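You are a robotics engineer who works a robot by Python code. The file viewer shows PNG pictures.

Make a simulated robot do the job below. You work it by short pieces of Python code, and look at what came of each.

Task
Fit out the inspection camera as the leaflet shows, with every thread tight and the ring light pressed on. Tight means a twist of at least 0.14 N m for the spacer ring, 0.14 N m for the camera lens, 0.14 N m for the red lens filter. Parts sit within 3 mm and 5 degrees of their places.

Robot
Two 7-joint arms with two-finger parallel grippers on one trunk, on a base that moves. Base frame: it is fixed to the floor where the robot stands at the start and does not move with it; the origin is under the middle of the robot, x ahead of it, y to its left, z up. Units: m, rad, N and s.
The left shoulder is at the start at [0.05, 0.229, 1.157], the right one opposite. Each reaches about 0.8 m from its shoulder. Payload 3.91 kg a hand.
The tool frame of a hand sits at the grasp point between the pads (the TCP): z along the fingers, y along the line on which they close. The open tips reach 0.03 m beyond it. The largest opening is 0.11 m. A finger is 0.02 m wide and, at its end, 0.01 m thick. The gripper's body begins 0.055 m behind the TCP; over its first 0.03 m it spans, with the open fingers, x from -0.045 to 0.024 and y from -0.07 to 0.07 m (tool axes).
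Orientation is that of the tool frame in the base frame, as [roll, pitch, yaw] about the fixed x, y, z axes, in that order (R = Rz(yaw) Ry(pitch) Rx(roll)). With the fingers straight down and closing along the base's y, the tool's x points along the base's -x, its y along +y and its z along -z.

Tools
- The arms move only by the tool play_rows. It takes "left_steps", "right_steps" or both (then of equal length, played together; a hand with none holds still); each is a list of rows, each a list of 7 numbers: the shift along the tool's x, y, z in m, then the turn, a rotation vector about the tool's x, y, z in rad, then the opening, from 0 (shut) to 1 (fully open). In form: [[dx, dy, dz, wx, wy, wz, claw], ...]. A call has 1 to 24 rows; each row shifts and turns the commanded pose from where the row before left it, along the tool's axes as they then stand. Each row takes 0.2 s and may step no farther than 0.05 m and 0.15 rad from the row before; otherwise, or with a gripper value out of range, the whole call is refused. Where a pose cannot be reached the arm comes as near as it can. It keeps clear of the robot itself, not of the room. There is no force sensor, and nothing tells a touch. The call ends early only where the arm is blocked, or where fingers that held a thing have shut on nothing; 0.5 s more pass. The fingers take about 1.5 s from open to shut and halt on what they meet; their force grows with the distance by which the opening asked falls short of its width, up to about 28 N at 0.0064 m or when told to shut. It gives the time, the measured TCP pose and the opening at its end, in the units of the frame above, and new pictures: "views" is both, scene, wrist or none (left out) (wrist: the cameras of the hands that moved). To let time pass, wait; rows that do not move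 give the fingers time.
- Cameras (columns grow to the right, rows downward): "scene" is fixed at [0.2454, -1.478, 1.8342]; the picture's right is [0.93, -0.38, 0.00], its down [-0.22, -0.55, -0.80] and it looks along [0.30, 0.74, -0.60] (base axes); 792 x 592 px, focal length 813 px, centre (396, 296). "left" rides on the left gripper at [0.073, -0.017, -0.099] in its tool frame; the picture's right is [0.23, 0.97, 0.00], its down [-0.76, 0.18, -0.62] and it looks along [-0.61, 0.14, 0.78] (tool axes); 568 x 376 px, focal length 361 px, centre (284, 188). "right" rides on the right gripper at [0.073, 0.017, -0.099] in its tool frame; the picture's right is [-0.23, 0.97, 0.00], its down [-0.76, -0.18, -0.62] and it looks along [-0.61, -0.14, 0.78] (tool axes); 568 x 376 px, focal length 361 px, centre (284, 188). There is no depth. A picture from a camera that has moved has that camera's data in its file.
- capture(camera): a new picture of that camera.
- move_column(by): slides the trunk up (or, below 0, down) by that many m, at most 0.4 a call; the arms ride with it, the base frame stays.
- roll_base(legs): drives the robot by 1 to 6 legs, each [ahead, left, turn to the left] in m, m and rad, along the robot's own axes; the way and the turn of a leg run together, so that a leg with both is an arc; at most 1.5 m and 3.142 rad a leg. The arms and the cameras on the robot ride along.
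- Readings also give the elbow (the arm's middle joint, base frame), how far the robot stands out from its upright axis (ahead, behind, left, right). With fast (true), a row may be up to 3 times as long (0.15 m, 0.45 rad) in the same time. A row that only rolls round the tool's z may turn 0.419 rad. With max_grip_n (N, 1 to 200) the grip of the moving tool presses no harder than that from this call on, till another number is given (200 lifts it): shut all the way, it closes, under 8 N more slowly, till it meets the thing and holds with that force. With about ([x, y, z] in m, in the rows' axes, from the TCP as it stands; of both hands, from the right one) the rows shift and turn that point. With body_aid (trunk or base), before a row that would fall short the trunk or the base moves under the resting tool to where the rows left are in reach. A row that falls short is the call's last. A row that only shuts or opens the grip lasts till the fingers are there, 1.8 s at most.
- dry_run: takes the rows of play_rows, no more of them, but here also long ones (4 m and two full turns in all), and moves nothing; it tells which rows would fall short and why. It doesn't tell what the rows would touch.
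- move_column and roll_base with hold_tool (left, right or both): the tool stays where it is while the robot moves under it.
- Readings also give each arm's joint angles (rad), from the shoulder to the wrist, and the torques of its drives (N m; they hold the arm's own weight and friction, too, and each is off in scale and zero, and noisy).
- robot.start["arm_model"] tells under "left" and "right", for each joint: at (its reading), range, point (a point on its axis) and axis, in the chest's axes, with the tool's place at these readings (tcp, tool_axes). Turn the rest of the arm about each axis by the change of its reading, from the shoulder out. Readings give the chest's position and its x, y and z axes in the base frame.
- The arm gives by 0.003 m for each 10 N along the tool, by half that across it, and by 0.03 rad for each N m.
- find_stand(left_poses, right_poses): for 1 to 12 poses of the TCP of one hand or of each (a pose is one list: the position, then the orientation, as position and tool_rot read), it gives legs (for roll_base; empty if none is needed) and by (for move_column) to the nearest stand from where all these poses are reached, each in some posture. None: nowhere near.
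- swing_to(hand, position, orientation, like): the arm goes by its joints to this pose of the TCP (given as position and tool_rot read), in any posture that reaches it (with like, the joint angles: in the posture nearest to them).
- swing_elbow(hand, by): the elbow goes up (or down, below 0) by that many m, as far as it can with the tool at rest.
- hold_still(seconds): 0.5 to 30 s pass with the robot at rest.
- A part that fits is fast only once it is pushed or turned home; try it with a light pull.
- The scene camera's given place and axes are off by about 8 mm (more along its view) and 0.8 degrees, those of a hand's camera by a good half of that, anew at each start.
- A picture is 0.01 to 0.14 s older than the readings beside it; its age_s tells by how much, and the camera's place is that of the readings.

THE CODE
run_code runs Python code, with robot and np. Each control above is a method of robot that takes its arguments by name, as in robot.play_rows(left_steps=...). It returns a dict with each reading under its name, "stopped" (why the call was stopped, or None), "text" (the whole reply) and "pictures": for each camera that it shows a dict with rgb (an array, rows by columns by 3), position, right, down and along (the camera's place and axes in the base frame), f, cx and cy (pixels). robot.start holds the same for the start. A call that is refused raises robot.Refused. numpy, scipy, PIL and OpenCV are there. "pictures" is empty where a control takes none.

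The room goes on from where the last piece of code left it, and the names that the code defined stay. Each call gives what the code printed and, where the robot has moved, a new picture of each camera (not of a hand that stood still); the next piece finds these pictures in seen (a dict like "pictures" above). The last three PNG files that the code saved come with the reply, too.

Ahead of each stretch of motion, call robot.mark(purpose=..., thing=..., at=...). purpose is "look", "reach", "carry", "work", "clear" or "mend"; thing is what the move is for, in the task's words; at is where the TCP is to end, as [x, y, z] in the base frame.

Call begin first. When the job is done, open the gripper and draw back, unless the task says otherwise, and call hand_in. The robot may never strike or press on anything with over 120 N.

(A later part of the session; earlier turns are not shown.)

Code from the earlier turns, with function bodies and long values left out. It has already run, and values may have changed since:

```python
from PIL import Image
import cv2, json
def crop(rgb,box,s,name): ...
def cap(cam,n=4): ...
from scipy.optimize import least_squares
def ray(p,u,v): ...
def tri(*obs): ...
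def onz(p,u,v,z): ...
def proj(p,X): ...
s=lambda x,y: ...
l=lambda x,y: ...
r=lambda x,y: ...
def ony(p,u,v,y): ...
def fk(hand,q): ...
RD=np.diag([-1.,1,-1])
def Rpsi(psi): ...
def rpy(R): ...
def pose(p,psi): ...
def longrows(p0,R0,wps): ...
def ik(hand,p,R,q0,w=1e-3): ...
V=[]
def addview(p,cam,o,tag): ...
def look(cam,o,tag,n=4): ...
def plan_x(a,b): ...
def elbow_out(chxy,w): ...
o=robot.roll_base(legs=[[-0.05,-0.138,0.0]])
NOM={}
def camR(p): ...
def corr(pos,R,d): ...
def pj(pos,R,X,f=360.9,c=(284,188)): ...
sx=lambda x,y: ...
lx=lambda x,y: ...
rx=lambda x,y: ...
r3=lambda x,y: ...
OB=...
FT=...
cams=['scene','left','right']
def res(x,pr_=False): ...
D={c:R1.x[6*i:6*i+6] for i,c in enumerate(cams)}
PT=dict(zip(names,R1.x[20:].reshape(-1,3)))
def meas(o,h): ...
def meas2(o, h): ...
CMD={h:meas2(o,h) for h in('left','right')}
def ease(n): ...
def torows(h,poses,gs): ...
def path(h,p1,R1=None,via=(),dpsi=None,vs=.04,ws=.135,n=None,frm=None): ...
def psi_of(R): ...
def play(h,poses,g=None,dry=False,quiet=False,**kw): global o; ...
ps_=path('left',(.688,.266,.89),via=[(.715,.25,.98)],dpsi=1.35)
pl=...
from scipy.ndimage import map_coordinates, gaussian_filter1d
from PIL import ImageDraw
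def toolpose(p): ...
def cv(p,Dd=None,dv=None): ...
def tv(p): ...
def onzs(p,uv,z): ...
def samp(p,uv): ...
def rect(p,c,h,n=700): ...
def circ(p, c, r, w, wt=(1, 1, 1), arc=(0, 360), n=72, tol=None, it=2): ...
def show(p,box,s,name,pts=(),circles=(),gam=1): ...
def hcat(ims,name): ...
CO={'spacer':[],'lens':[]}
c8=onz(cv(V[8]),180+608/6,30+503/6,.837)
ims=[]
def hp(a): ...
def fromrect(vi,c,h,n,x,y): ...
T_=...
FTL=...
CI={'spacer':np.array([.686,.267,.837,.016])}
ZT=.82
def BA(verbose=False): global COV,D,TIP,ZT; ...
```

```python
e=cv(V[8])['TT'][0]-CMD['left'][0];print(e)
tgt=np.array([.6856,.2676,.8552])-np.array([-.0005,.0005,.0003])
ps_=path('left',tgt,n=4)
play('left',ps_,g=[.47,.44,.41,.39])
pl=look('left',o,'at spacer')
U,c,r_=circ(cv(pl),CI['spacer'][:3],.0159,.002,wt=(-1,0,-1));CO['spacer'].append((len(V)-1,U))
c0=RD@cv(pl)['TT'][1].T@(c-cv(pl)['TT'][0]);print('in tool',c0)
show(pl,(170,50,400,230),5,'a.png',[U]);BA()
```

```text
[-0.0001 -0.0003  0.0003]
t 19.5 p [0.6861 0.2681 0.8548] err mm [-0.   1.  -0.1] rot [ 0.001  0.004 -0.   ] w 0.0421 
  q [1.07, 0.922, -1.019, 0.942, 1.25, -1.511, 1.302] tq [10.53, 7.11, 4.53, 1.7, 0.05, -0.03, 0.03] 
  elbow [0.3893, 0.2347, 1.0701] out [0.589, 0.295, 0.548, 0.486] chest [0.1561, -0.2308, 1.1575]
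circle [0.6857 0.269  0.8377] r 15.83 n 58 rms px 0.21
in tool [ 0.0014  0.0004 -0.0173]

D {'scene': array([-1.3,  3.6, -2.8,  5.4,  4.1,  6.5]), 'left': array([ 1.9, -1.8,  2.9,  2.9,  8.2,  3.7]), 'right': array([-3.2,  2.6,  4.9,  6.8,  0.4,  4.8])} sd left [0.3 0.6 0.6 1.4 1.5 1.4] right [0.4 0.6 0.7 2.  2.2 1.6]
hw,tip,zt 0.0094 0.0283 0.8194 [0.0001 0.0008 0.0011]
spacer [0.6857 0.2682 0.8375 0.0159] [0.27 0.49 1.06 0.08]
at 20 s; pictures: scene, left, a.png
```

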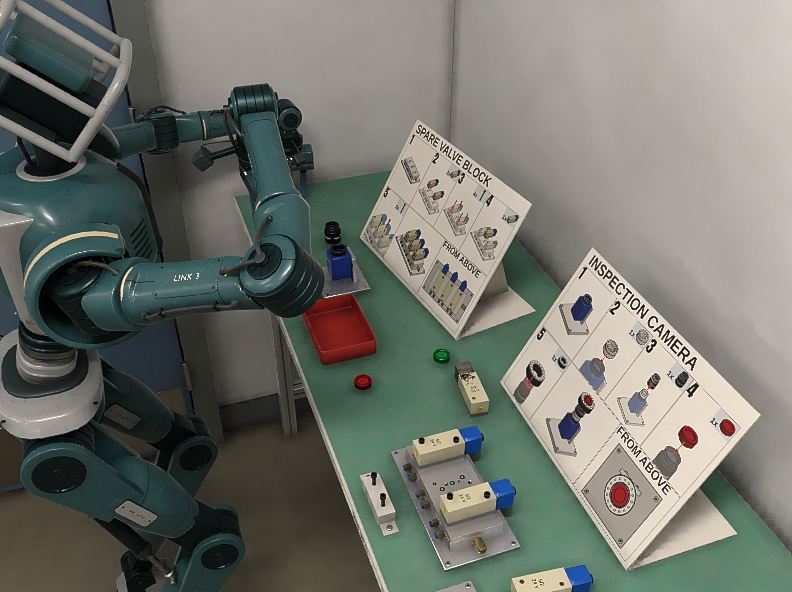

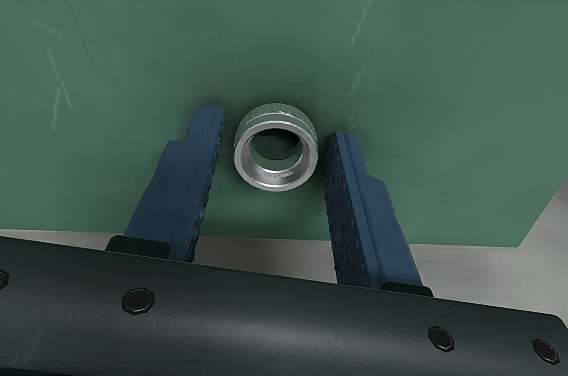

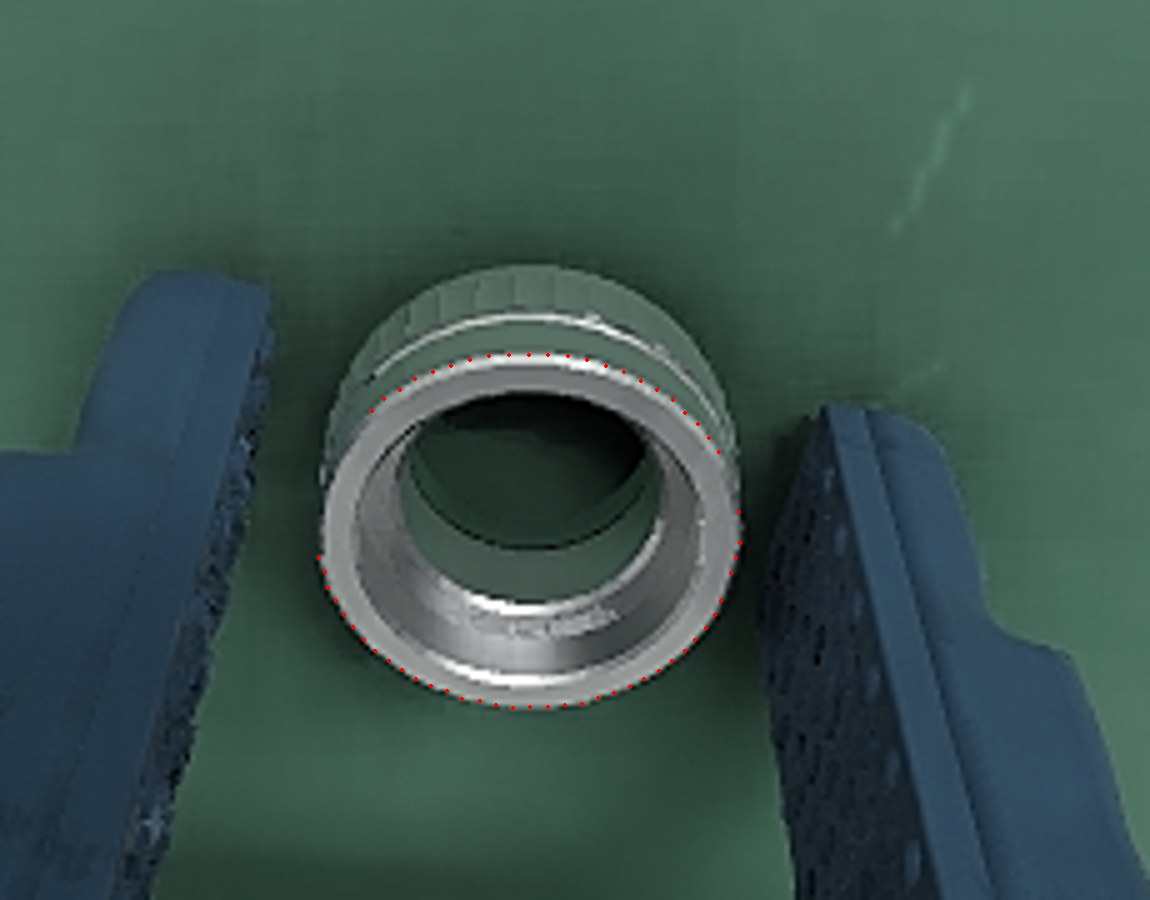

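```python
T=cv(pl)['TT'];print('in tool',RD@T[1].T@(CI['spacer'][:3]-T[0]))
play('left',[CMD['left']],g=0,max_grip_n=14)
pl=look('left',o,'grip spacer')
U,c,r_=circ(tv(pl),(.001,0,-.0173),.0159,.002,wt=(-1,0,-1),arc=[(-60,60),(120,240)])
show(pl,(170,50,400,230),5,'a.png',[U],[(c+[0,0,-.014],.016)])
```

```text
in tool [ 0.0013  0.0003 -0.0175]
t 20.5 p [0.6861 0.2681 0.8548] err mm [ 0.   1.  -0.1] rot [0.    0.003 0.   ] w 0.0311 
  q [1.07, 0.922, -1.019, 0.942, 1.25, -1.511, 1.302] tq [10.24, 6.56, 4.36, 1.78, 0.04, 0.01, 0.05] 
  elbow [0.3893, 0.2347, 1.0701] out [0.589, 0.295, 0.548, 0.486] chest [0.1562, -0.2308, 1.1575]
circle [ 0.0011  0.     -0.0173] r 15.82 n 72 rms px 0.18
at 21 s; pictures: scene, left, a.png
```

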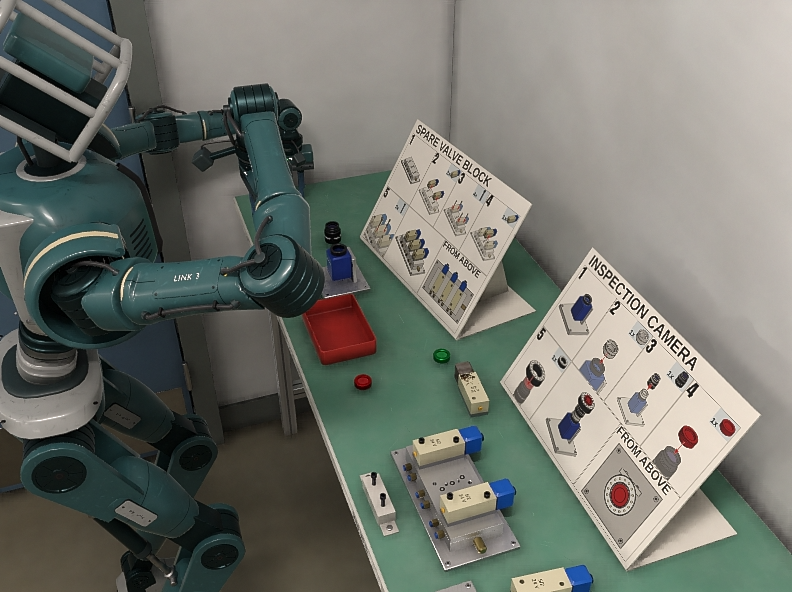

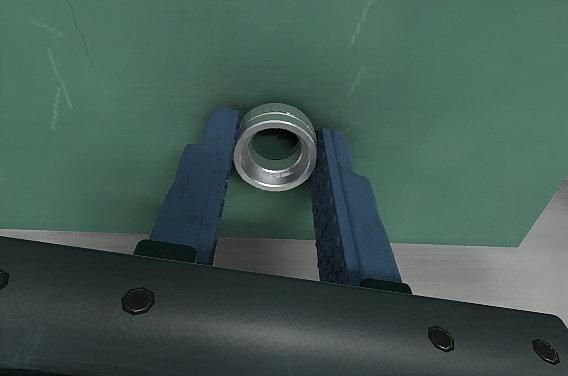

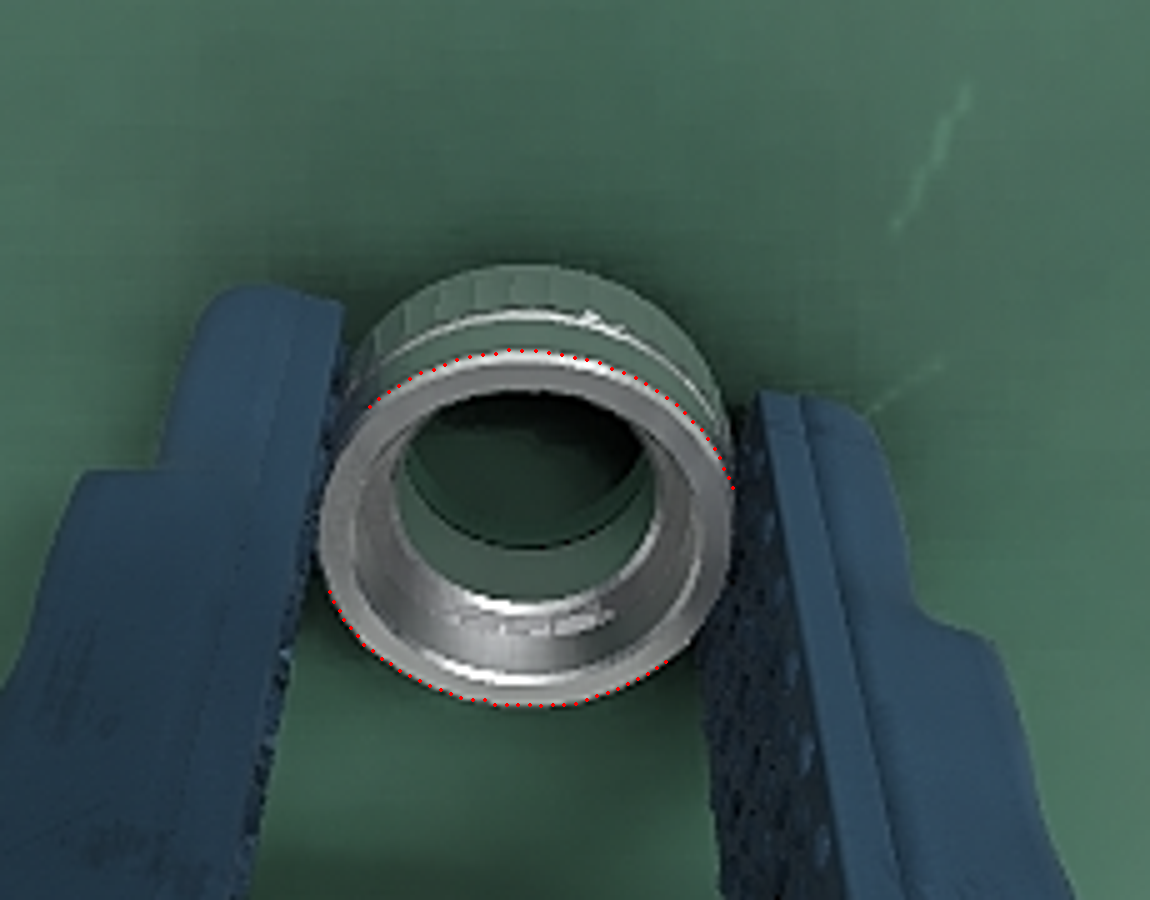

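```python
robot.mark(purpose='carry',thing='spacer ring',at=[0.6767,-0.1148,0.94])
ps_=path('left',(.677,-.116,1.0),via=[(.69,.265,.96),(.73,.15,1.03),(.69,-.05,1.03)],dpsi=0.6)
if 'every row' in play('left',ps_,dry=True):
    play('left',ps_)
    pl=look('left',o,'over mount');show(pl,(150,0,420,210),5,'a.png',circles=[(PT['mount'],.018)],gam=.7)
    U,c,r_=circ(tv(pl),(.001,0,-.0173),.0159,.002,wt=(-1,0,-1),arc=[(-60,60),(120,240)])
```

```text
16 every row is in reach
t 24.2 p [ 0.677  -0.1145  0.9994] err mm [ 0.   1.5 -0.6] rot [-0.001  0.001 -0.   ] w 0.031 
  q [1.415, 0.443, -1.234, 1.443, 1.393, -1.817, 2.906] tq [12.09, 0.42, 5.97, 1.6, 0.13, 0.07, 0.04] 
  elbow [0.4899, 0.1112, 1.1203] out [0.588, 0.295, 0.416, 0.486] chest [0.1562, -0.2308, 1.158]
circle [ 0.001  -0.     -0.0173] r 15.71 n 54 rms px 0.24
at 24 s; pictures: scene, left, a.png
```

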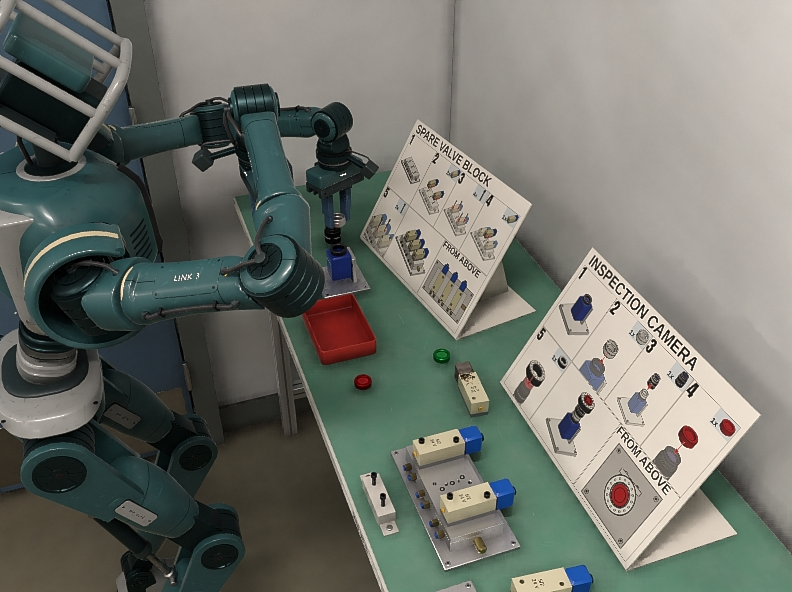

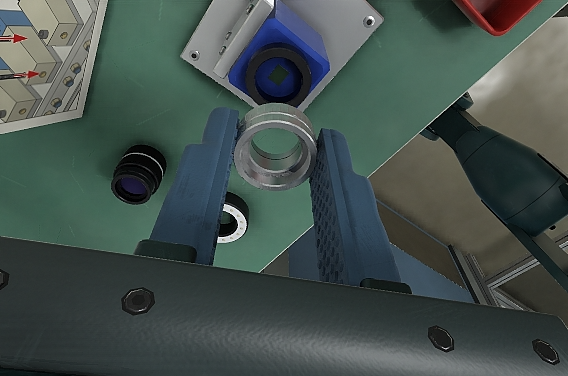

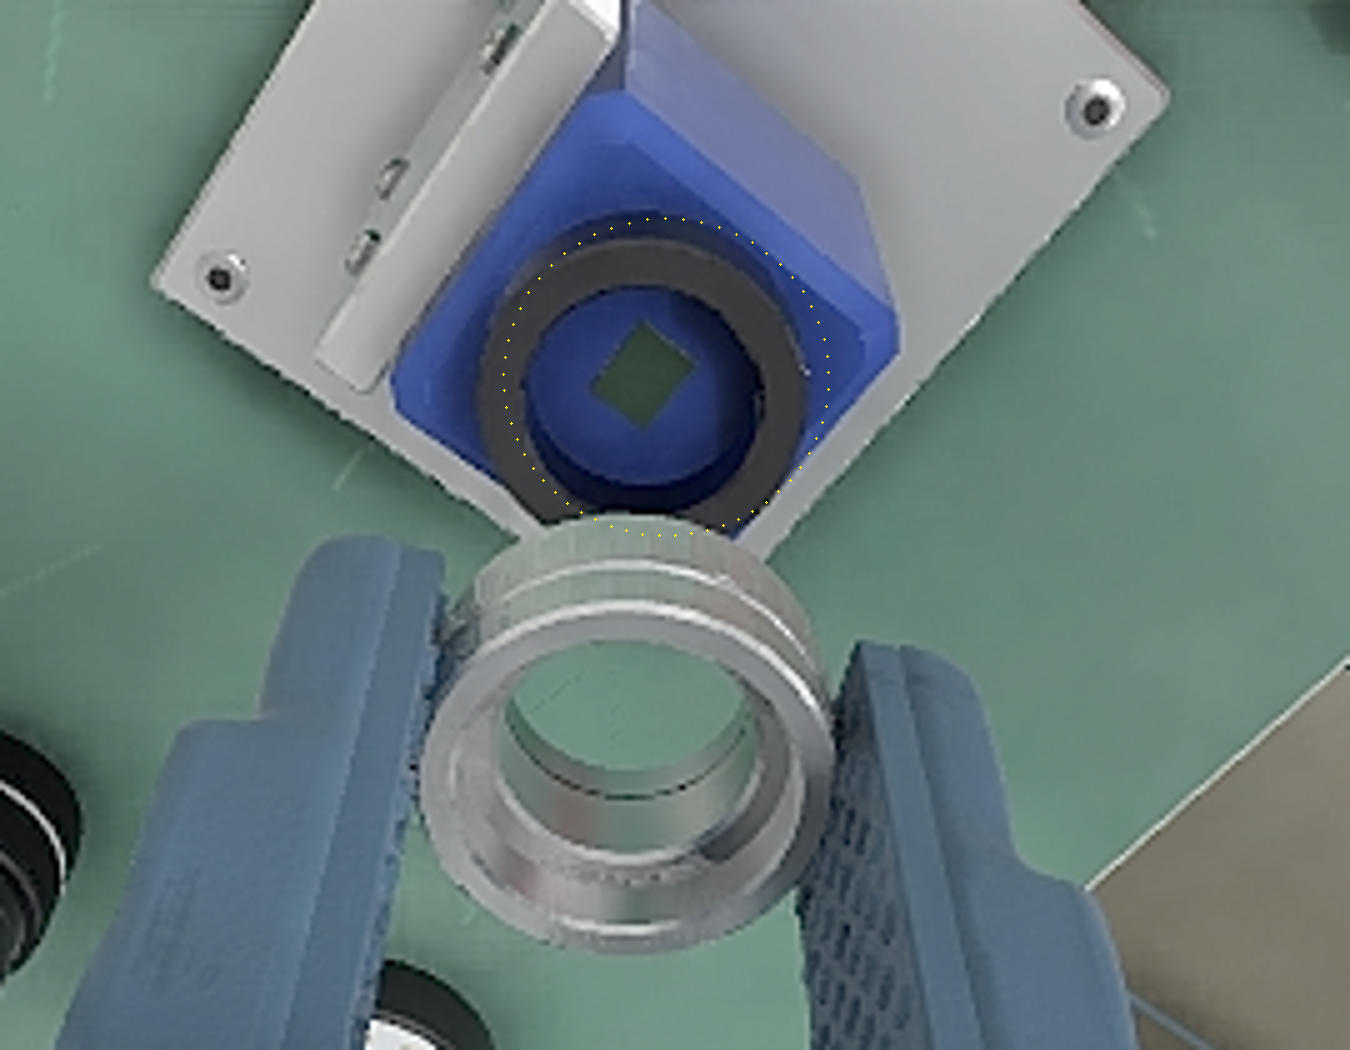

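```python
vi=len(V)-1;print(vi)
OB['fl'].append((vi,150+220/5,278/5));OB['nr'].append((vi,150+1096/5,109/5))
c=onz(cv(pl),150+642/5,400/5,.904)
U,c,r_=circ(cv(pl),c,.018,.0012,wt=(-1,-.5,.6),arc=(150,440));Ui,ci,ri=circ(cv(pl),c,.013,.001,wt=(1,.5,-.5),arc=(150,440))
im1=show(pl,(230,25,330,125),6,None,[U,Ui],gam=.6)
im2=show(pl,(70,105,170,210),6,None,circles=[(PT['lens'],.016)],gam=.6)
im3=show(V[7],(100,0,185,85),7,None,circles=[(PT['lens'],.016)],gam=.6)
hcat([im1,im2,im3],'a.png')
hcat([show(V[3],(385,75,455,145),8,None,circles=[(c,r_)],gam=.6),show(V[0],(320,232,360,272),14,None,circles=[(c,r_)],gam=.6),show(V[1],(0,0,70,70),8,None,circles=[(c,r_)],gam=.6)],'b.png')
```

```text
11
circle [ 0.6753 -0.1135  0.904 ] r 17.84 n 56 rms px 0.31
circle [ 0.6752 -0.1135  0.904 ] r 13.07 n 67 rms px 0.30
at 24 s; pictures: a.png, b.png
```

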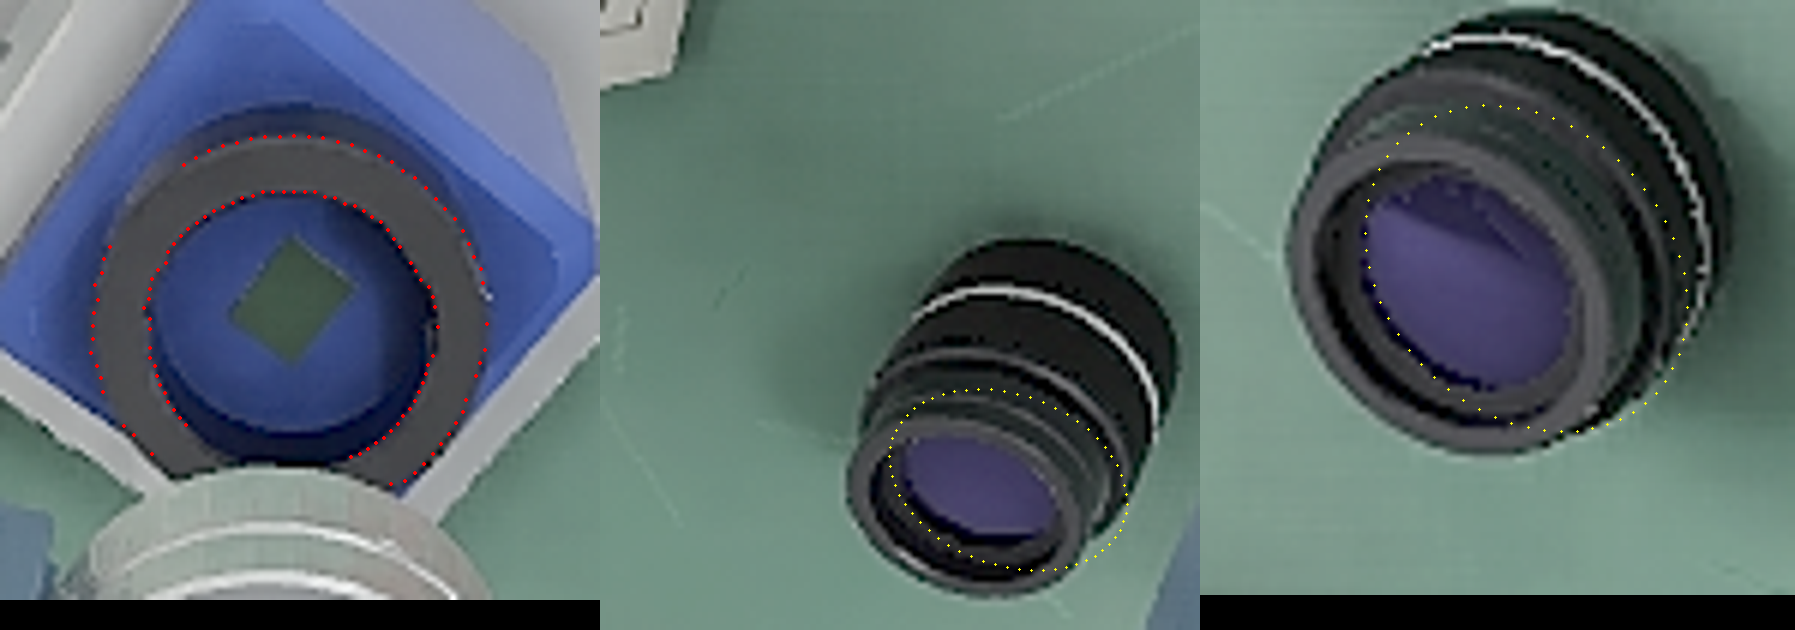

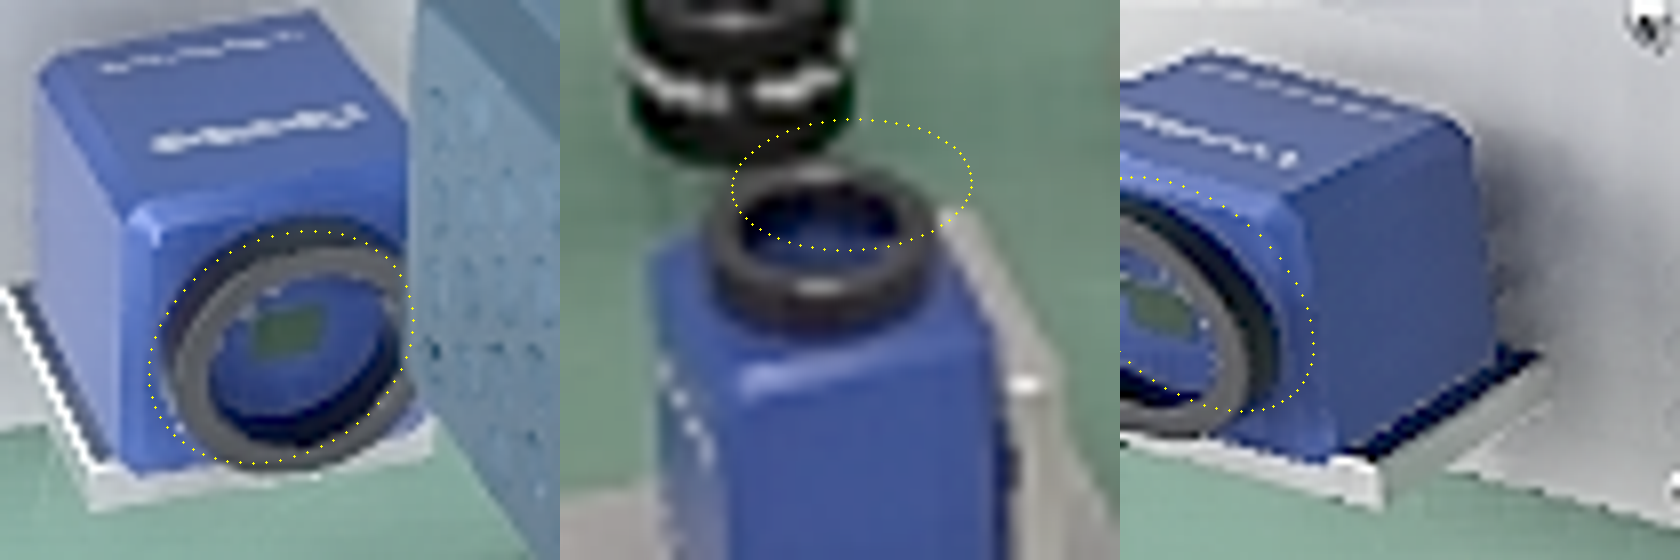

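```python
CO['mount']=[(11,U)];CI['mount']=np.r_[c,r_]
U3,_,_=circ(cv(V[3]),c,.018,.002,wt=(-1,-1,0),arc=(170,290));
OB['mount']=[(0,320+(820-560)/14,232+224/14),(3,385+305/8,75+359/8),OB['mount'][1]]
OB['lens']+=[(11,70+(966-600)/6,105+507/6),(7,100+(1447-1200)/7,296/7)]
OB['cbl'].append((11,70+76/6,105+73/6))
BA(True);print({k:v for k,v in PT.items() if k[0]!='T'})
U,c,r_=circ(tv(pl),(.001,0,-.0173),.0159,.002,wt=(-1,0,-1),arc=[(-60,60),(120,240)])
hcat([show(cv(V[3]),(385,75,455,145),8,None,circles=[(CI['mount'][:3],.018)],gam=.6),show(cv(V[0]),(320,232,360,272),14,None,circles=[(CI['mount'][:3],.018)],gam=.6),show(cap('scene'),(315,195,365,265),9,None)],'b.png')
```

```text
circle [ 0.6795 -0.1103  0.904 ] r 21.73 n 49 rms px 0.26
cbl 11 [-1.2 -0.1]; spacer 8 0.07 0.18; spacer 7 0.08 0.17; spacer 1 -0.05 0.22; spacer 9 -0.08 0.21; mount 11 0.00 0.31; 
D {'scene': array([-2.7,  1.5, -0.9,  4.8,  4.4,  7.8]), 'left': array([ 2.3, -1.5,  2.7,  3.6,  6.2,  4.1]), 'right': array([-3.3,  2.8,  4.6,  7. ,  0.4,  6.1])} sd left [0.2 0.5 0.6 1.3 1.3 1.2] right [0.3 0.6 0.7 1.8 1.4 1.5]
hw,tip,zt 0.0094 0.0281 0.8202 [0.0001 0.0008 0.0011]
spacer [0.6855 0.2677 0.8383 0.0158] [0.27 0.44 1.01 0.08]
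mount [ 0.6761 -0.1139  0.9053  0.0177] [0.36 0.37 1.04 0.09]
{1: array([-0.1,  0.1, -0.1,  0.1, -0.1, -0.5]), 2: array([-0.1, -0.1, -0.1,  0.1, -0.3,  0.2]), 3: array([ 0.1, -0. ,  0. , -0.1,  0.2,  0.1]), 4: array([ 0., -0.,  0.,  0.,  0.,  0.]), 5: array([ 0.1,  0.2,  0. , -0.2,  0.2, -0.3]), 6: array([-0.,  0., -0., -0., -0.,  0.]), 7: array([ 0.3,  0.9,  0.2, -0.8,  0.2,  0.3]), 8: array([ 0.1, -0.1,  0.1,  0.1,  0. ,  0. ]), 9: array([ 0.9,  0. ,  0.1, -0. ,  0. , -0. ]), 11: array([ 0.2, -0.4, -0.1,  0.4,  0.1,  0.1])}
{'nl': array([ 0.6366, -0.0651,  0.8293]), 'fl': array([ 0.7203, -0.0694,  0.8294]), 'nr': array([ 0.6316, -0.1592,  0.8293]), 'fr': array([ 0.7154, -0.1634,  0.829 ]), 'ring': array([0.6272, 0.0623, 0.8368]), 'lens': array([0.7141, 0.044 , 0.8636]), 'spacer': array([0.6884, 0.2669, 0.8372]), 'mount': array([ 0.6768, -0.1143,  0.9035]), 'red': array([ 0.6063, -0.436 ,  0.8304]), 'green': array([ 0.7693, -0.4262,  0.83  ]), 'cbl': array([0.7747, 0.0319, 0.823 ]), 'cbr': array([ 0.8213, -0.3866,  0.8189]), 'ctl': array([0.9258, 0.046 , 1.0826])}
circle [ 0.0011  0.0001 -0.0173] r 15.76 n 54 rms px 0.25
at 24 s; pictures: b.png
```

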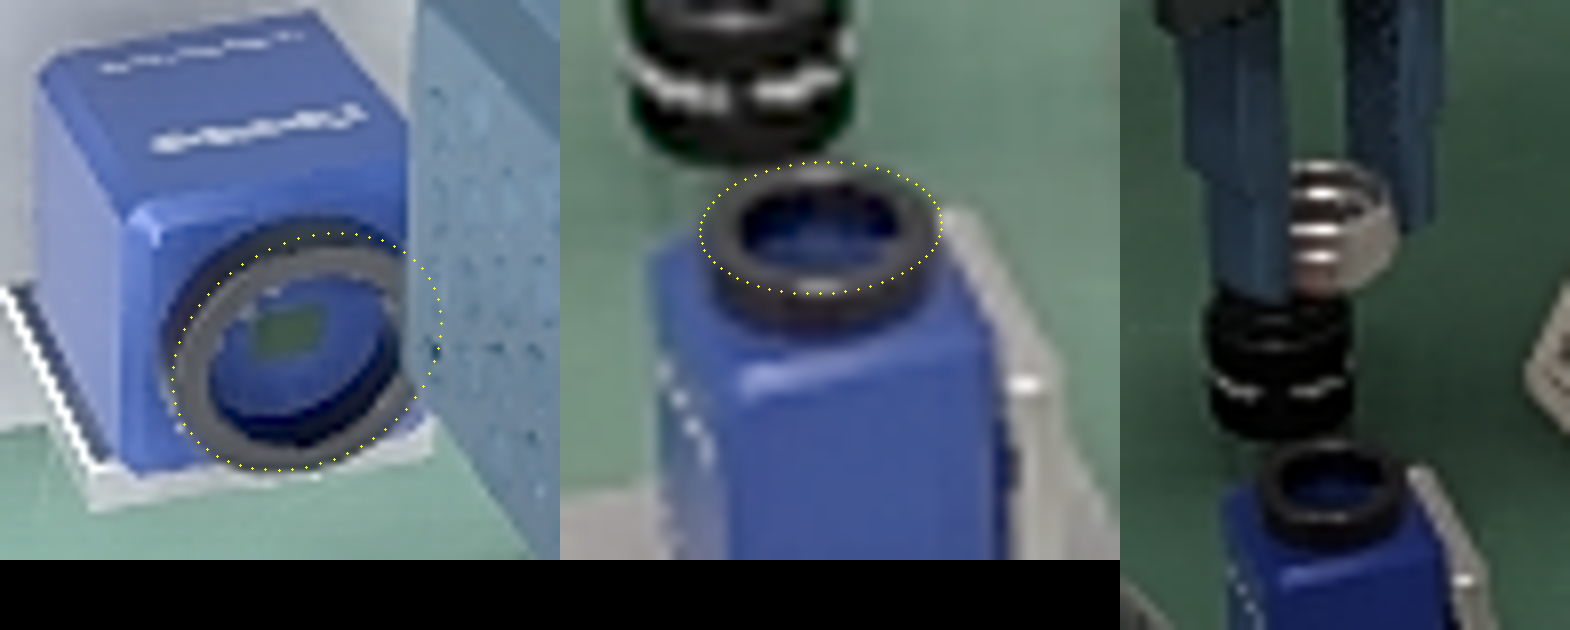

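```python
T=cv(pl)['TT'];e=T[0]-CMD['left'][0];print(e)
HO=np.array([.0011,0,-.0173])
Rf=CMD['left'][1]@RD
tgt=np.r_[CI['mount'][:2]-(Rf@HO)[:2],.9468]-np.array([.0001,.0009,-.0003])
play('left',path('left',tgt,n=5))
pl=look('left',o,'near mount')
U,c,r_=circ(cv(pl),CI['mount'][:3],.0177,.0009,wt=(-1,-.5,.6),arc=(195,400))
T=cv(pl)['TT'];print('mount in tool',RD@T[1].T@(c-T[0]))
hcat([show(cv(pl),(210,60,345,200),7,None,[U],gam=.6),show(cap('scene'),(315,205,365,275),14,None)],'a.png')
```

```text
[ 0.0007  0.0008 -0.0005]
t 25.6 p [ 0.6768 -0.115   0.9459] err mm [ 0.4  0.8 -1.2] rot [-0.002 -0.001 -0.002] w 0.031 
  q [1.34, 0.454, -1.293, 1.447, 1.342, -1.712, 2.899] tq [12.77, -0.59, 5.72, 1.88, 0.06, -0.07, 0.09] 
  elbow [0.4882, 0.1144, 1.099] out [0.588, 0.295, 0.417, 0.486] chest [0.1562, -0.2308, 1.158]
circle [ 0.6753 -0.1133  0.9053] r 17.72 n 60 rms px 0.26
mount in tool [ 0.0027  0.0008 -0.0406]
at 26 s; pictures: scene, left, a.png
```

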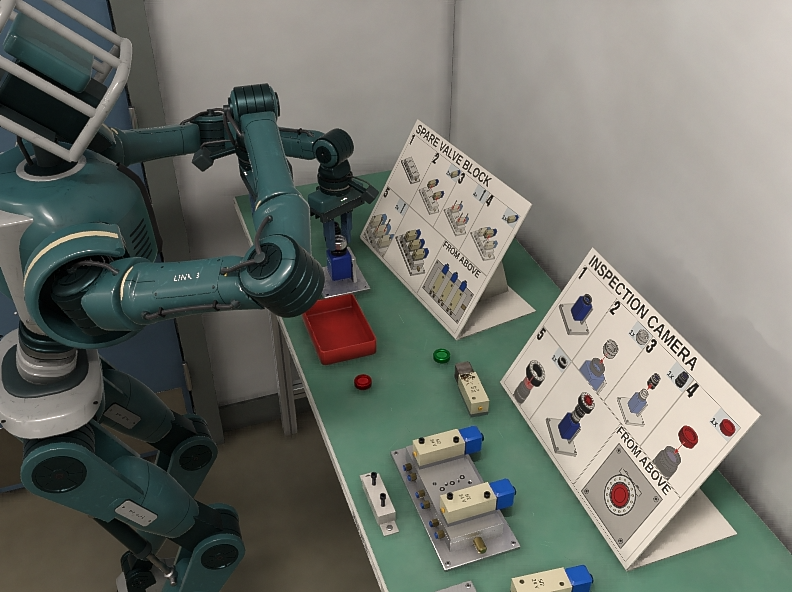

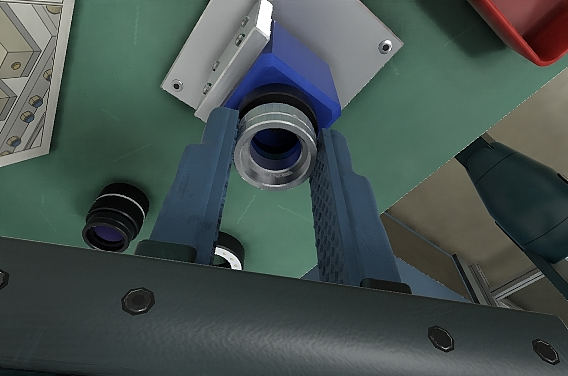

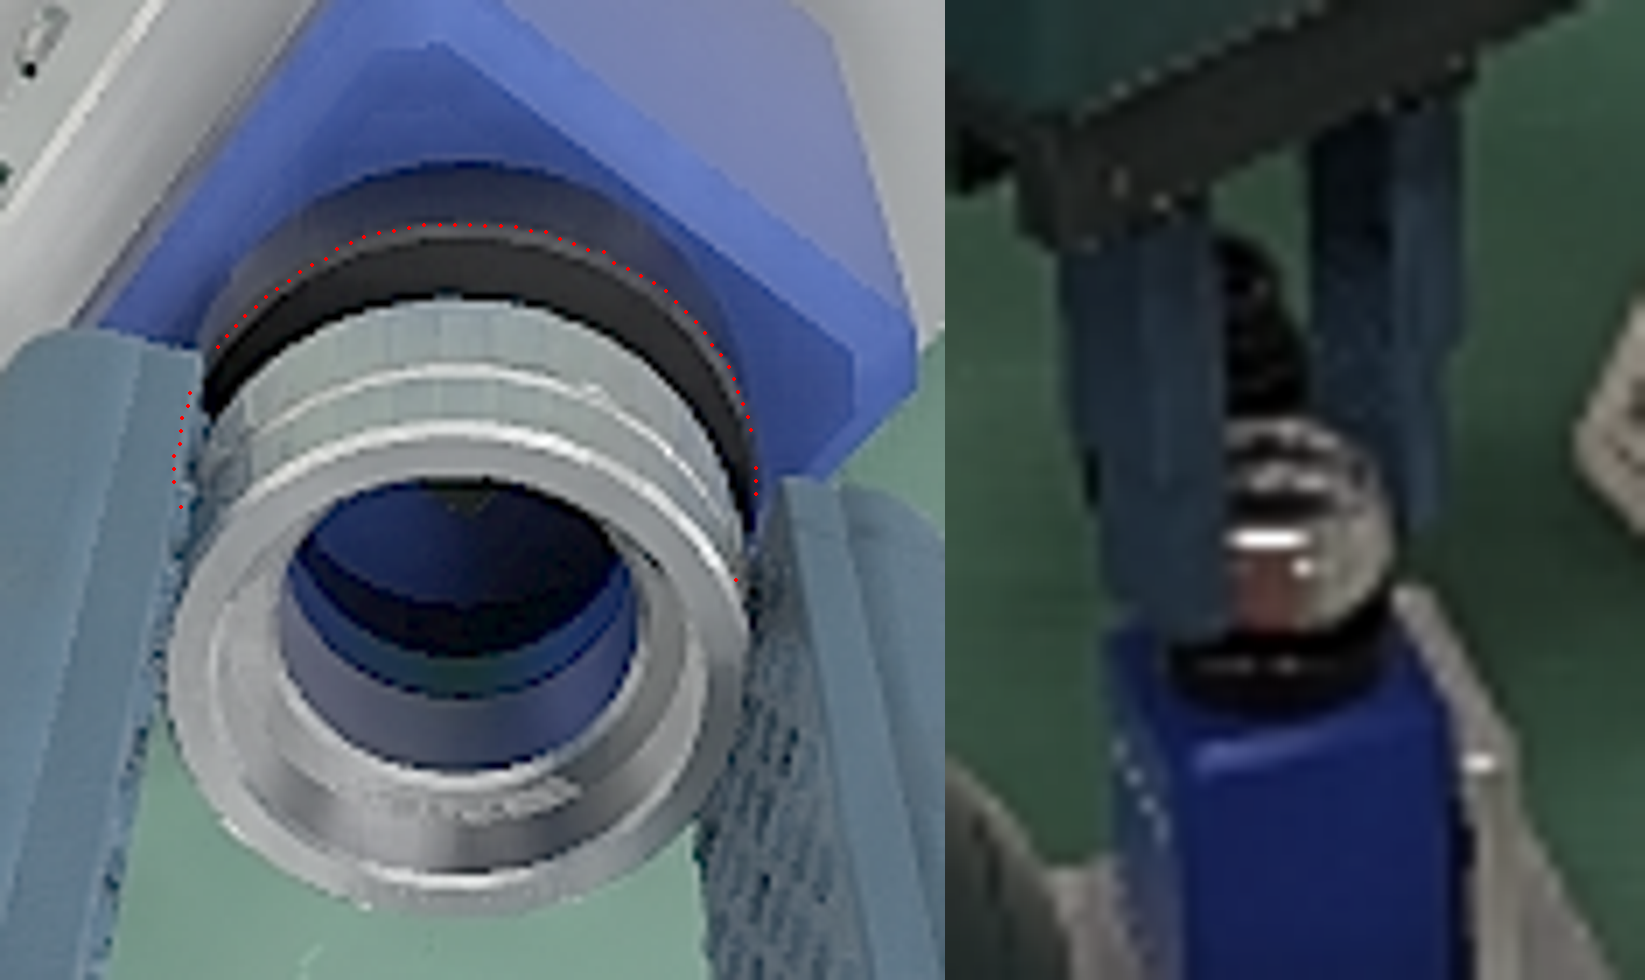

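```python
def screw(vi,n,add=True):
    p=cv(V[vi]);u=proj(p,PT[n]);R_=.0024*p['f']/((PT[n]-p['position'])@p['along'])
    g=np.linspace(-R_,R_,21);G=np.stack(np.meshgrid(g,g),-1);m=np.linalg.norm(G,axis=2)<=R_;u0=u.copy()
    for k in range(8):
        I=samp(p,u+G).mean(-1);w=np.clip((np.percentile(I[m],80)+I[m].min())/2-I,0,None)*m;u=u+(G*w[...,None]).sum((0,1))/w.sum()
    print(n,vi,u,(u-u0).round(1))
    if add: OB[n]=[ob for ob in OB[n] if ob[0]!=vi]+[(vi,*u)]
for vi in (11,12):
    for n in('fl','nr'): screw(vi,n)
U,c,r_=circ(cv(pl),CI['mount'][:3],.0177,.0009,wt=(-1,-.5,.6),arc=(222,365));CO['mount'].append((12,U))
ims=[]
CO['lens']=[];CI['lens']=np.r_[PT['lens'],.016]
for vi,arc in((7,(215,390)),(11,(5,185)),(12,(5,185))):
    U,c,r_=circ(cv(V[vi]),PT['lens'],.016,.002,wt=(0,1,0),arc=arc);CO['lens'].append((vi,U));m=proj(cv(V[vi]),c).astype(int)
    ims.append(show(V[vi],(m[0]-40,m[1]-40,m[0]+40,m[1]+40),6,None,[U],gam=.6))
hcat(ims,'a.png')
BA(True)
T=cv(pl)['TT'];print('mount in tool',RD@T[1].T@(CI['mount'][:3]-T[0]));T9=cv(V[9])['TT'];h9=RD@T9[1].T@(CI['spacer'][:3]-T9[0]);print(h9)
U,c,r_=circ(tv(pl),(.001,0,h9[2]),.0159,.002,wt=(-1,0,-1),arc=[(-60,60),(120,240)])
```

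```text
fl 11 [193.9652  55.9936] [-0.2  0.2]
nr 11 [369.25    22.3927] [0.2 0.8]
fl 12 [176.4643  86.4781] [-0.   1.4]
nr 12 [385.8116  47.9152] [0.1 2.5]
circle [ 0.6751 -0.1127  0.9053] r 18.28 n 52 rms px 0.24
circle [0.7144 0.0443 0.8636] r 16.08 n 66 rms px 0.16
circle [0.714  0.0447 0.8636] r 15.92 n 72 rms px 0.17
circle [0.7136 0.0457 0.8636] r 15.85 n 57 rms px 0.27
cbl 1 [-0.1 -0.9]; cbl 11 [-0.9 -0. ]; spacer 8 0.07 0.18; spacer 7 0.08 0.17; spacer 1 -0.05 0.22; spacer 9 -0.08 0.21; mount 11 -0.02 0.31; mount 12 0.02 0.28; lens 7 0.03 0.17; lens 11 0.03 0.18; lens 12 -0.06 0.27; 
D {'scene': array([-2.9, -0.4, -0.1,  4. ,  4.3,  8.6]), 'left': array([ 2.3, -1.5,  2.6,  3.6,  5.8,  4.4]), 'right': array([-3.5,  2.8,  4.6,  7.1,  1.7,  6.7])} sd left [0.2 0.5 0.6 1.3 1.2 1.1] right [0.3 0.6 0.7 1.7 1.3 1.4]
hw,tip,zt 0.0094 0.0281 0.8203 [0.0001 0.0008 0.0011]
spacer [0.6854 0.2676 0.8384 0.0158] [0.26 0.43 1.   0.07]
mount [ 0.6759 -0.1138  0.906   0.0177] [0.3  0.33 0.98 0.08]
lens [0.7139 0.0443 0.8643 0.0159] [0.23 0.31 0.89 0.11]
{1: array([-0.2,  0.1, -0.1,  0.1, -0.1, -0.7]), 2: array([-0.1, -0.2, -0.2,  0.2, -0.3,  0.3]), 3: array([ 0.1, -0. ,  0. , -0.1,  0.2,  0.2]), 4: array([ 0., -0.,  0.,  0.,  0.,  0.]), 5: array([ 0.2,  0.3,  0. , -0.3,  0.2, -0.3]), 6: array([ 0.,  0., -0., -0., -0., -0.]), 7: array([ 0.3,  0.9,  0.2, -0.8,  0.3,  0.5]), 8: array([ 0.1, -0.1,  0.1,  0.1,  0.1,  0. ]), 9: array([ 1. ,  0.1,  0. , -0. ,  0. , -0. ]), 11: array([-0.1, -0.2, -0.2,  0.5,  0.2,  0.5]), 12: array([ 0.4, -0.3,  0.2,  0. , -0.1, -0.3])}
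mount in tool [ 0.0023  0.0007 -0.0398]
[ 0.0009  0.0003 -0.0167]
circle [ 0.0008  0.     -0.0167] r 15.70 n 55 rms px 0.24
at 26 s; pictures: a.png
```

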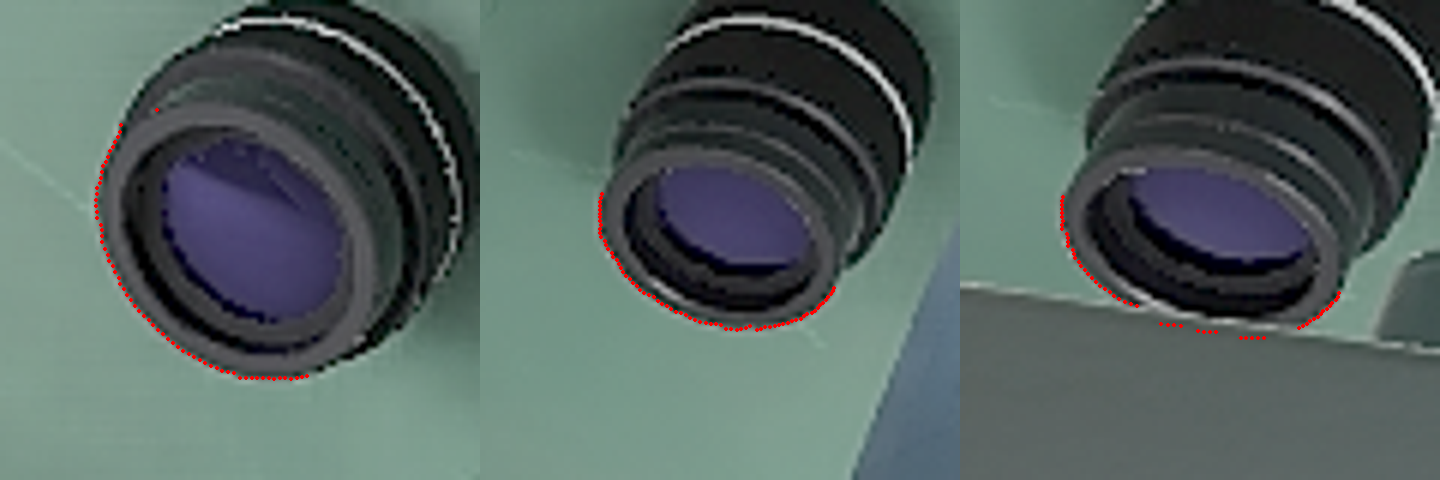

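```python
vi,U=CO['lens'][2];CO['lens'][2]=(vi,U[U[:,1]<np.interp(U[:,0],[0,568],[237.5,314])-.5])
Rf=CMD['left'][1]@RD;p0=CMD['left'][0];d=Rf@np.array([.0014,.0007,0])
R_=CMD['left'][1]
play('left',[(p0+d*.8+[0,0,-.001],R_),(p0+d+[0,0,-.003],R_),(p0+d+[0,0,-.0055],R_),(p0+d+[0,0,-.0075],R_),(p0+d+[0,0,-.009],R_)])
pl=look('left',o,'spacer set');vi=len(V)-1
for n in('fl','nr'): screw(vi,n)
U,c,r_=circ(tv(pl),(.001,0,h9[2]),.0159,.002,wt=(-1,0,-1),arc=[(-60,60),(120,240)])
hcat([show(cv(pl),(210,60,345,200),7,None,[U],circles=[(CI['mount'][:3],.0177)],gam=.6),show(cap('scene'),(315,205,365,275),14,None)],'a.png')
T=cv(pl)['TT'];print('mount in tool',RD@T[1].T@(CI['mount'][:3]-T[0]))
```

```text
t 26.8 p [ 0.6752 -0.1158  0.9426] err mm [-0.  -1.   4.5] rot [ 0.    -0.002 -0.002] w 0.0311 
  q [1.332, 0.459, -1.295, 1.452, 1.335, -1.707, 2.899] tq [9.0, -0.65, 2.91, 0.83, -0.1, 0.22, 0.0] 
  elbow [0.4861, 0.1132, 1.0969] out [0.586, 0.295, 0.418, 0.486] chest [0.1544, -0.2331, 1.1585]
fl 13 [174.9107  86.5828] [ 1.9 -1.1]
nr 13 [387.5958  47.6472] [ 2.6 -0.7]
circle [ 0.0004 -0.0001 -0.0167] r 15.68 n 59 rms px 0.23
mount in tool [ 0.002  -0.0009 -0.0366]
at 27 s; pictures: scene, left, a.png
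```

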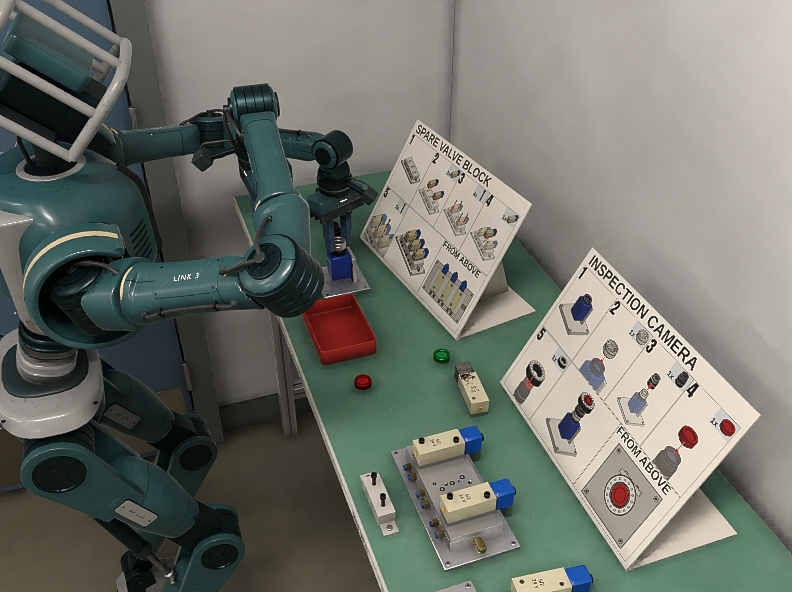

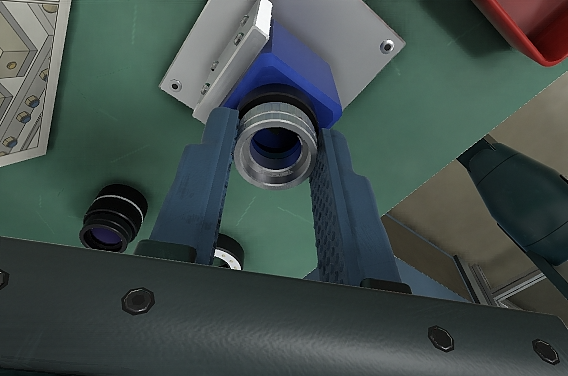

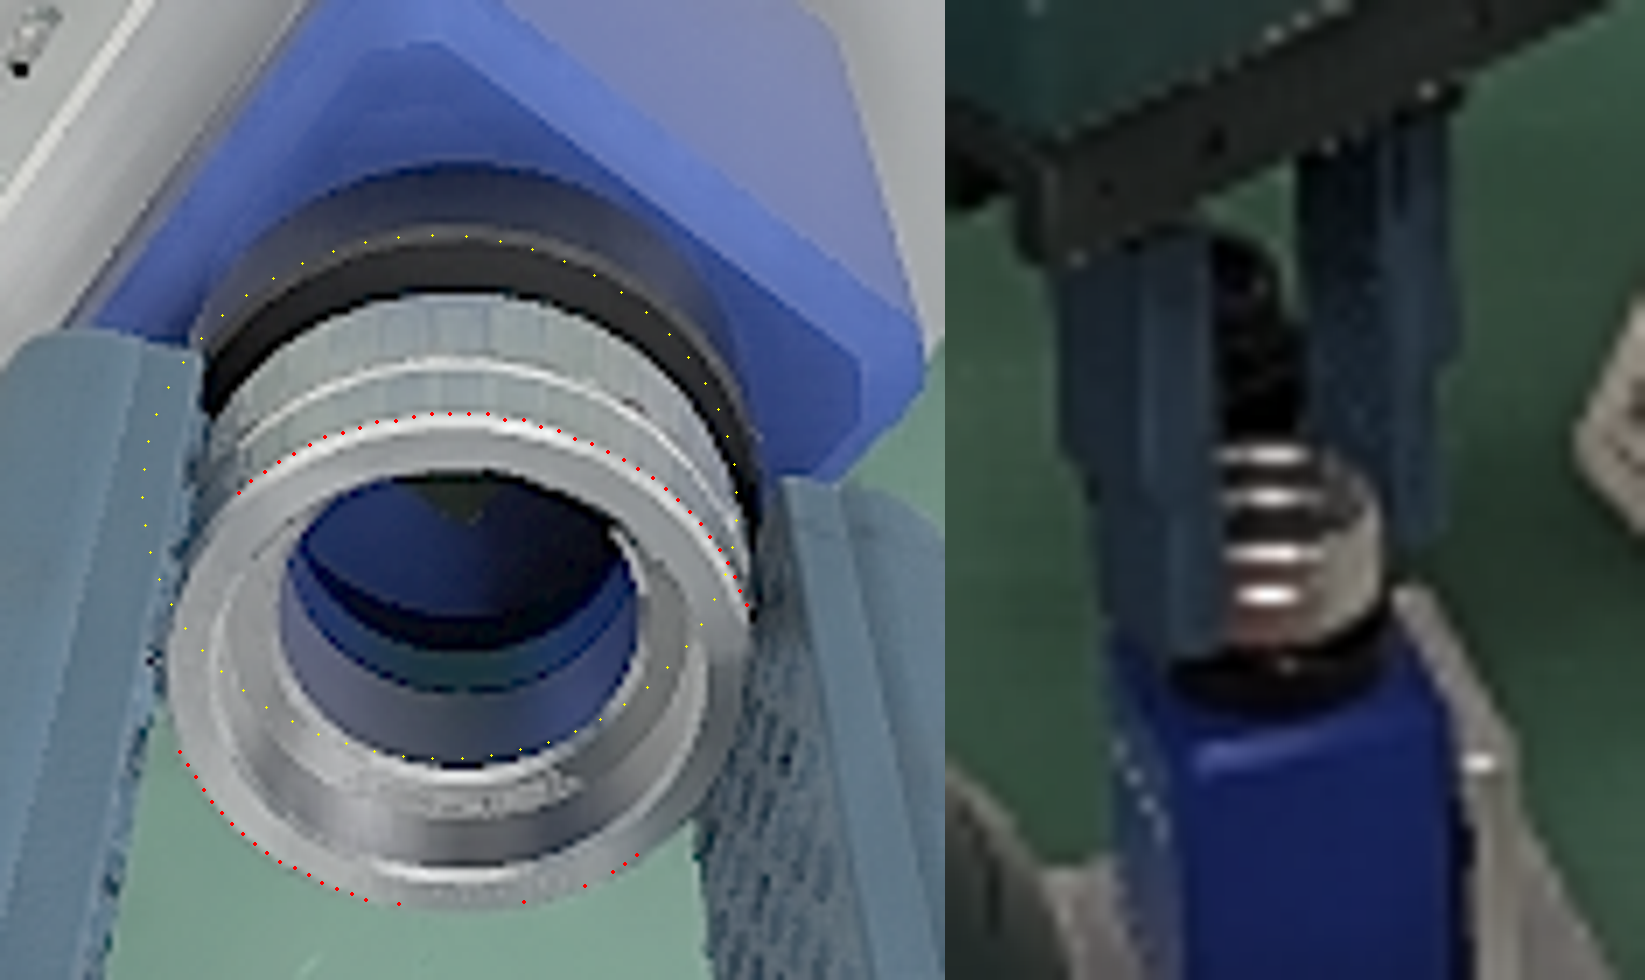

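```python
def oncyl(p,u,v,c,r,far=False):
    o_,d=ray(p,u,v);a=d[:2]@d[:2];b=2*d[:2]@(o_[:2]-c[:2]);cc=np.sum((o_[:2]-c[:2])**2)-r*r;t=(-b+(1 if far else -1)*np.sqrt(b*b-4*a*cc))/(2*a);return o_+t*d
p=tv(V[11]);c=np.array([.0008,0,-.0167])
for z in(-.033,-.035,-.037,-.039):
    X=onz(p,150+630/5,772/5,z);print(z,X);U,cc,rr=circ(p,(X[0]-.0105,0,z),.0105,.0008,wt=(0,-1,0),arc=(-50,75))
X=onz(p,150+630/5,851/5,-.025);U2,cc,rr=circ(tv(V[12]),(X[0]-.0105,0,-.025),.0105,.0008,wt=(1,1,0),arc=(-80,105))
for rr in(.0105,.0107,.011): print(rr,[oncyl(p,150+630/5,v/5,c,rr,True)[2].round(4) for v in(772,797,851)])
print('outer bottom',oncyl(p,150+640/5,513/5,c,.016))
hcat([show(p,(225,95,330,200),8,None,[U]),show(V[12],(225,95,330,200),8,None,[U2])],'a.png')
def pnp(vi,circles=(),sp=.001,sr=.002,store=True):
    p=V[vi]
    def f(d):
        w=cv(p,D,d);r_=[d[:3]/sp,d[3:]/sr]
        for n in OB:
            for j,u,v in OB[n]:
                if j==vi: r_.append((proj(w,CI[n][:3] if n in CI else PT[n])-(u,v))/.25)
        for C,U in circles:
            E=onzs(w,U,C[2]);e=(np.hypot(*(E-C[:3])[:,:2].T)-C[3])/np.linalg.norm(C[:3]-w['position'])*w['f'];r_.append(e/.15/np.sqrt(len(e)))
        return np.concatenate(r_)
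    d=least_squares(f,np.zeros(6),x_scale=1e-3).x
    if store: p['dv']=d
    T=cv(p,D,d)['TT'];print('dv',(d*1e3).round(1),'true tcp',T[0],'tilt',T[1][:2,2],'mount in tool',(RD@T[1].T@(CI['mount'][:3]-T[0])*1e3).round(1));return T
U,c,r_=circ(cv(pl),CI['mount'][:3],.0177,.0012,wt=(-1,-.5,.6),arc=(222,365))
Ul,c,r_=circ(cv(pl),CI['lens'][:3],.016,.002,wt=(0,1,0),arc=[(5,70),(140,180)])
T=pnp(12,[(CI['mount'],CO['mount'][1][1]),(CI['lens'],CO['lens'][2][1])],store=False)
T=pnp(13,[(CI['mount'],U),(CI['lens'],Ul)])
show(cv(pl),(60,20,420,270),4,'b.png',[U,Ul],gam=.6)
```

```text
-0.033 [ 0.0095  0.002  -0.033 ]
circle [-0.0003 -0.0003 -0.033 ] r 9.87 n 72 rms px 0.16
-0.035 [ 0.0108  0.0023 -0.035 ]
circle [ 0.0008 -0.     -0.035 ] r 10.02 n 72 rms px 0.16
-0.037 [ 0.012   0.0025 -0.037 ]
circle [ 0.002   0.0002 -0.037 ] r 10.17 n 72 rms px 0.17
-0.039 [ 0.0133  0.0028 -0.039 ]
circle [ 0.0031  0.0004 -0.039 ] r 10.33 n 72 rms px 0.17
circle [ 0.0023  0.0003 -0.025 ] r 10.17 n 71 rms px 0.19
0.0105 [np.float64(-0.0354), np.float64(-0.0315), np.float64(-0.0237)]
0.0107 [np.float64(-0.0357), np.float64(-0.0318), np.float64(-0.0239)]
0.011 [np.float64(-0.0362), np.float64(-0.0323), np.float64(-0.0244)]
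outer bottom [-0.015  -0.0025 -0.0302]
circle [ 0.6754 -0.1155  0.906 ] r 17.20 n 60 rms px 0.25
circle [0.7134 0.0429 0.8643] r 15.84 n 54 rms px 0.21
dv [ 0.4 -0.3  0.1 -0.5 -0.3 -0.9] true tcp [ 0.6775 -0.1158  0.9459] tilt [-0.0003 -0.0012] mount in tool [  2.4   0.7 -39.9]
dv [-0.7 -1.2 -0.1 -0.1 -0.8 -1.7] true tcp [ 0.6766 -0.115   0.9426] tilt [0.0015 0.0003] mount in tool [  1.3   0.2 -36.7]
at 27 s; pictures: a.png, b.png
```

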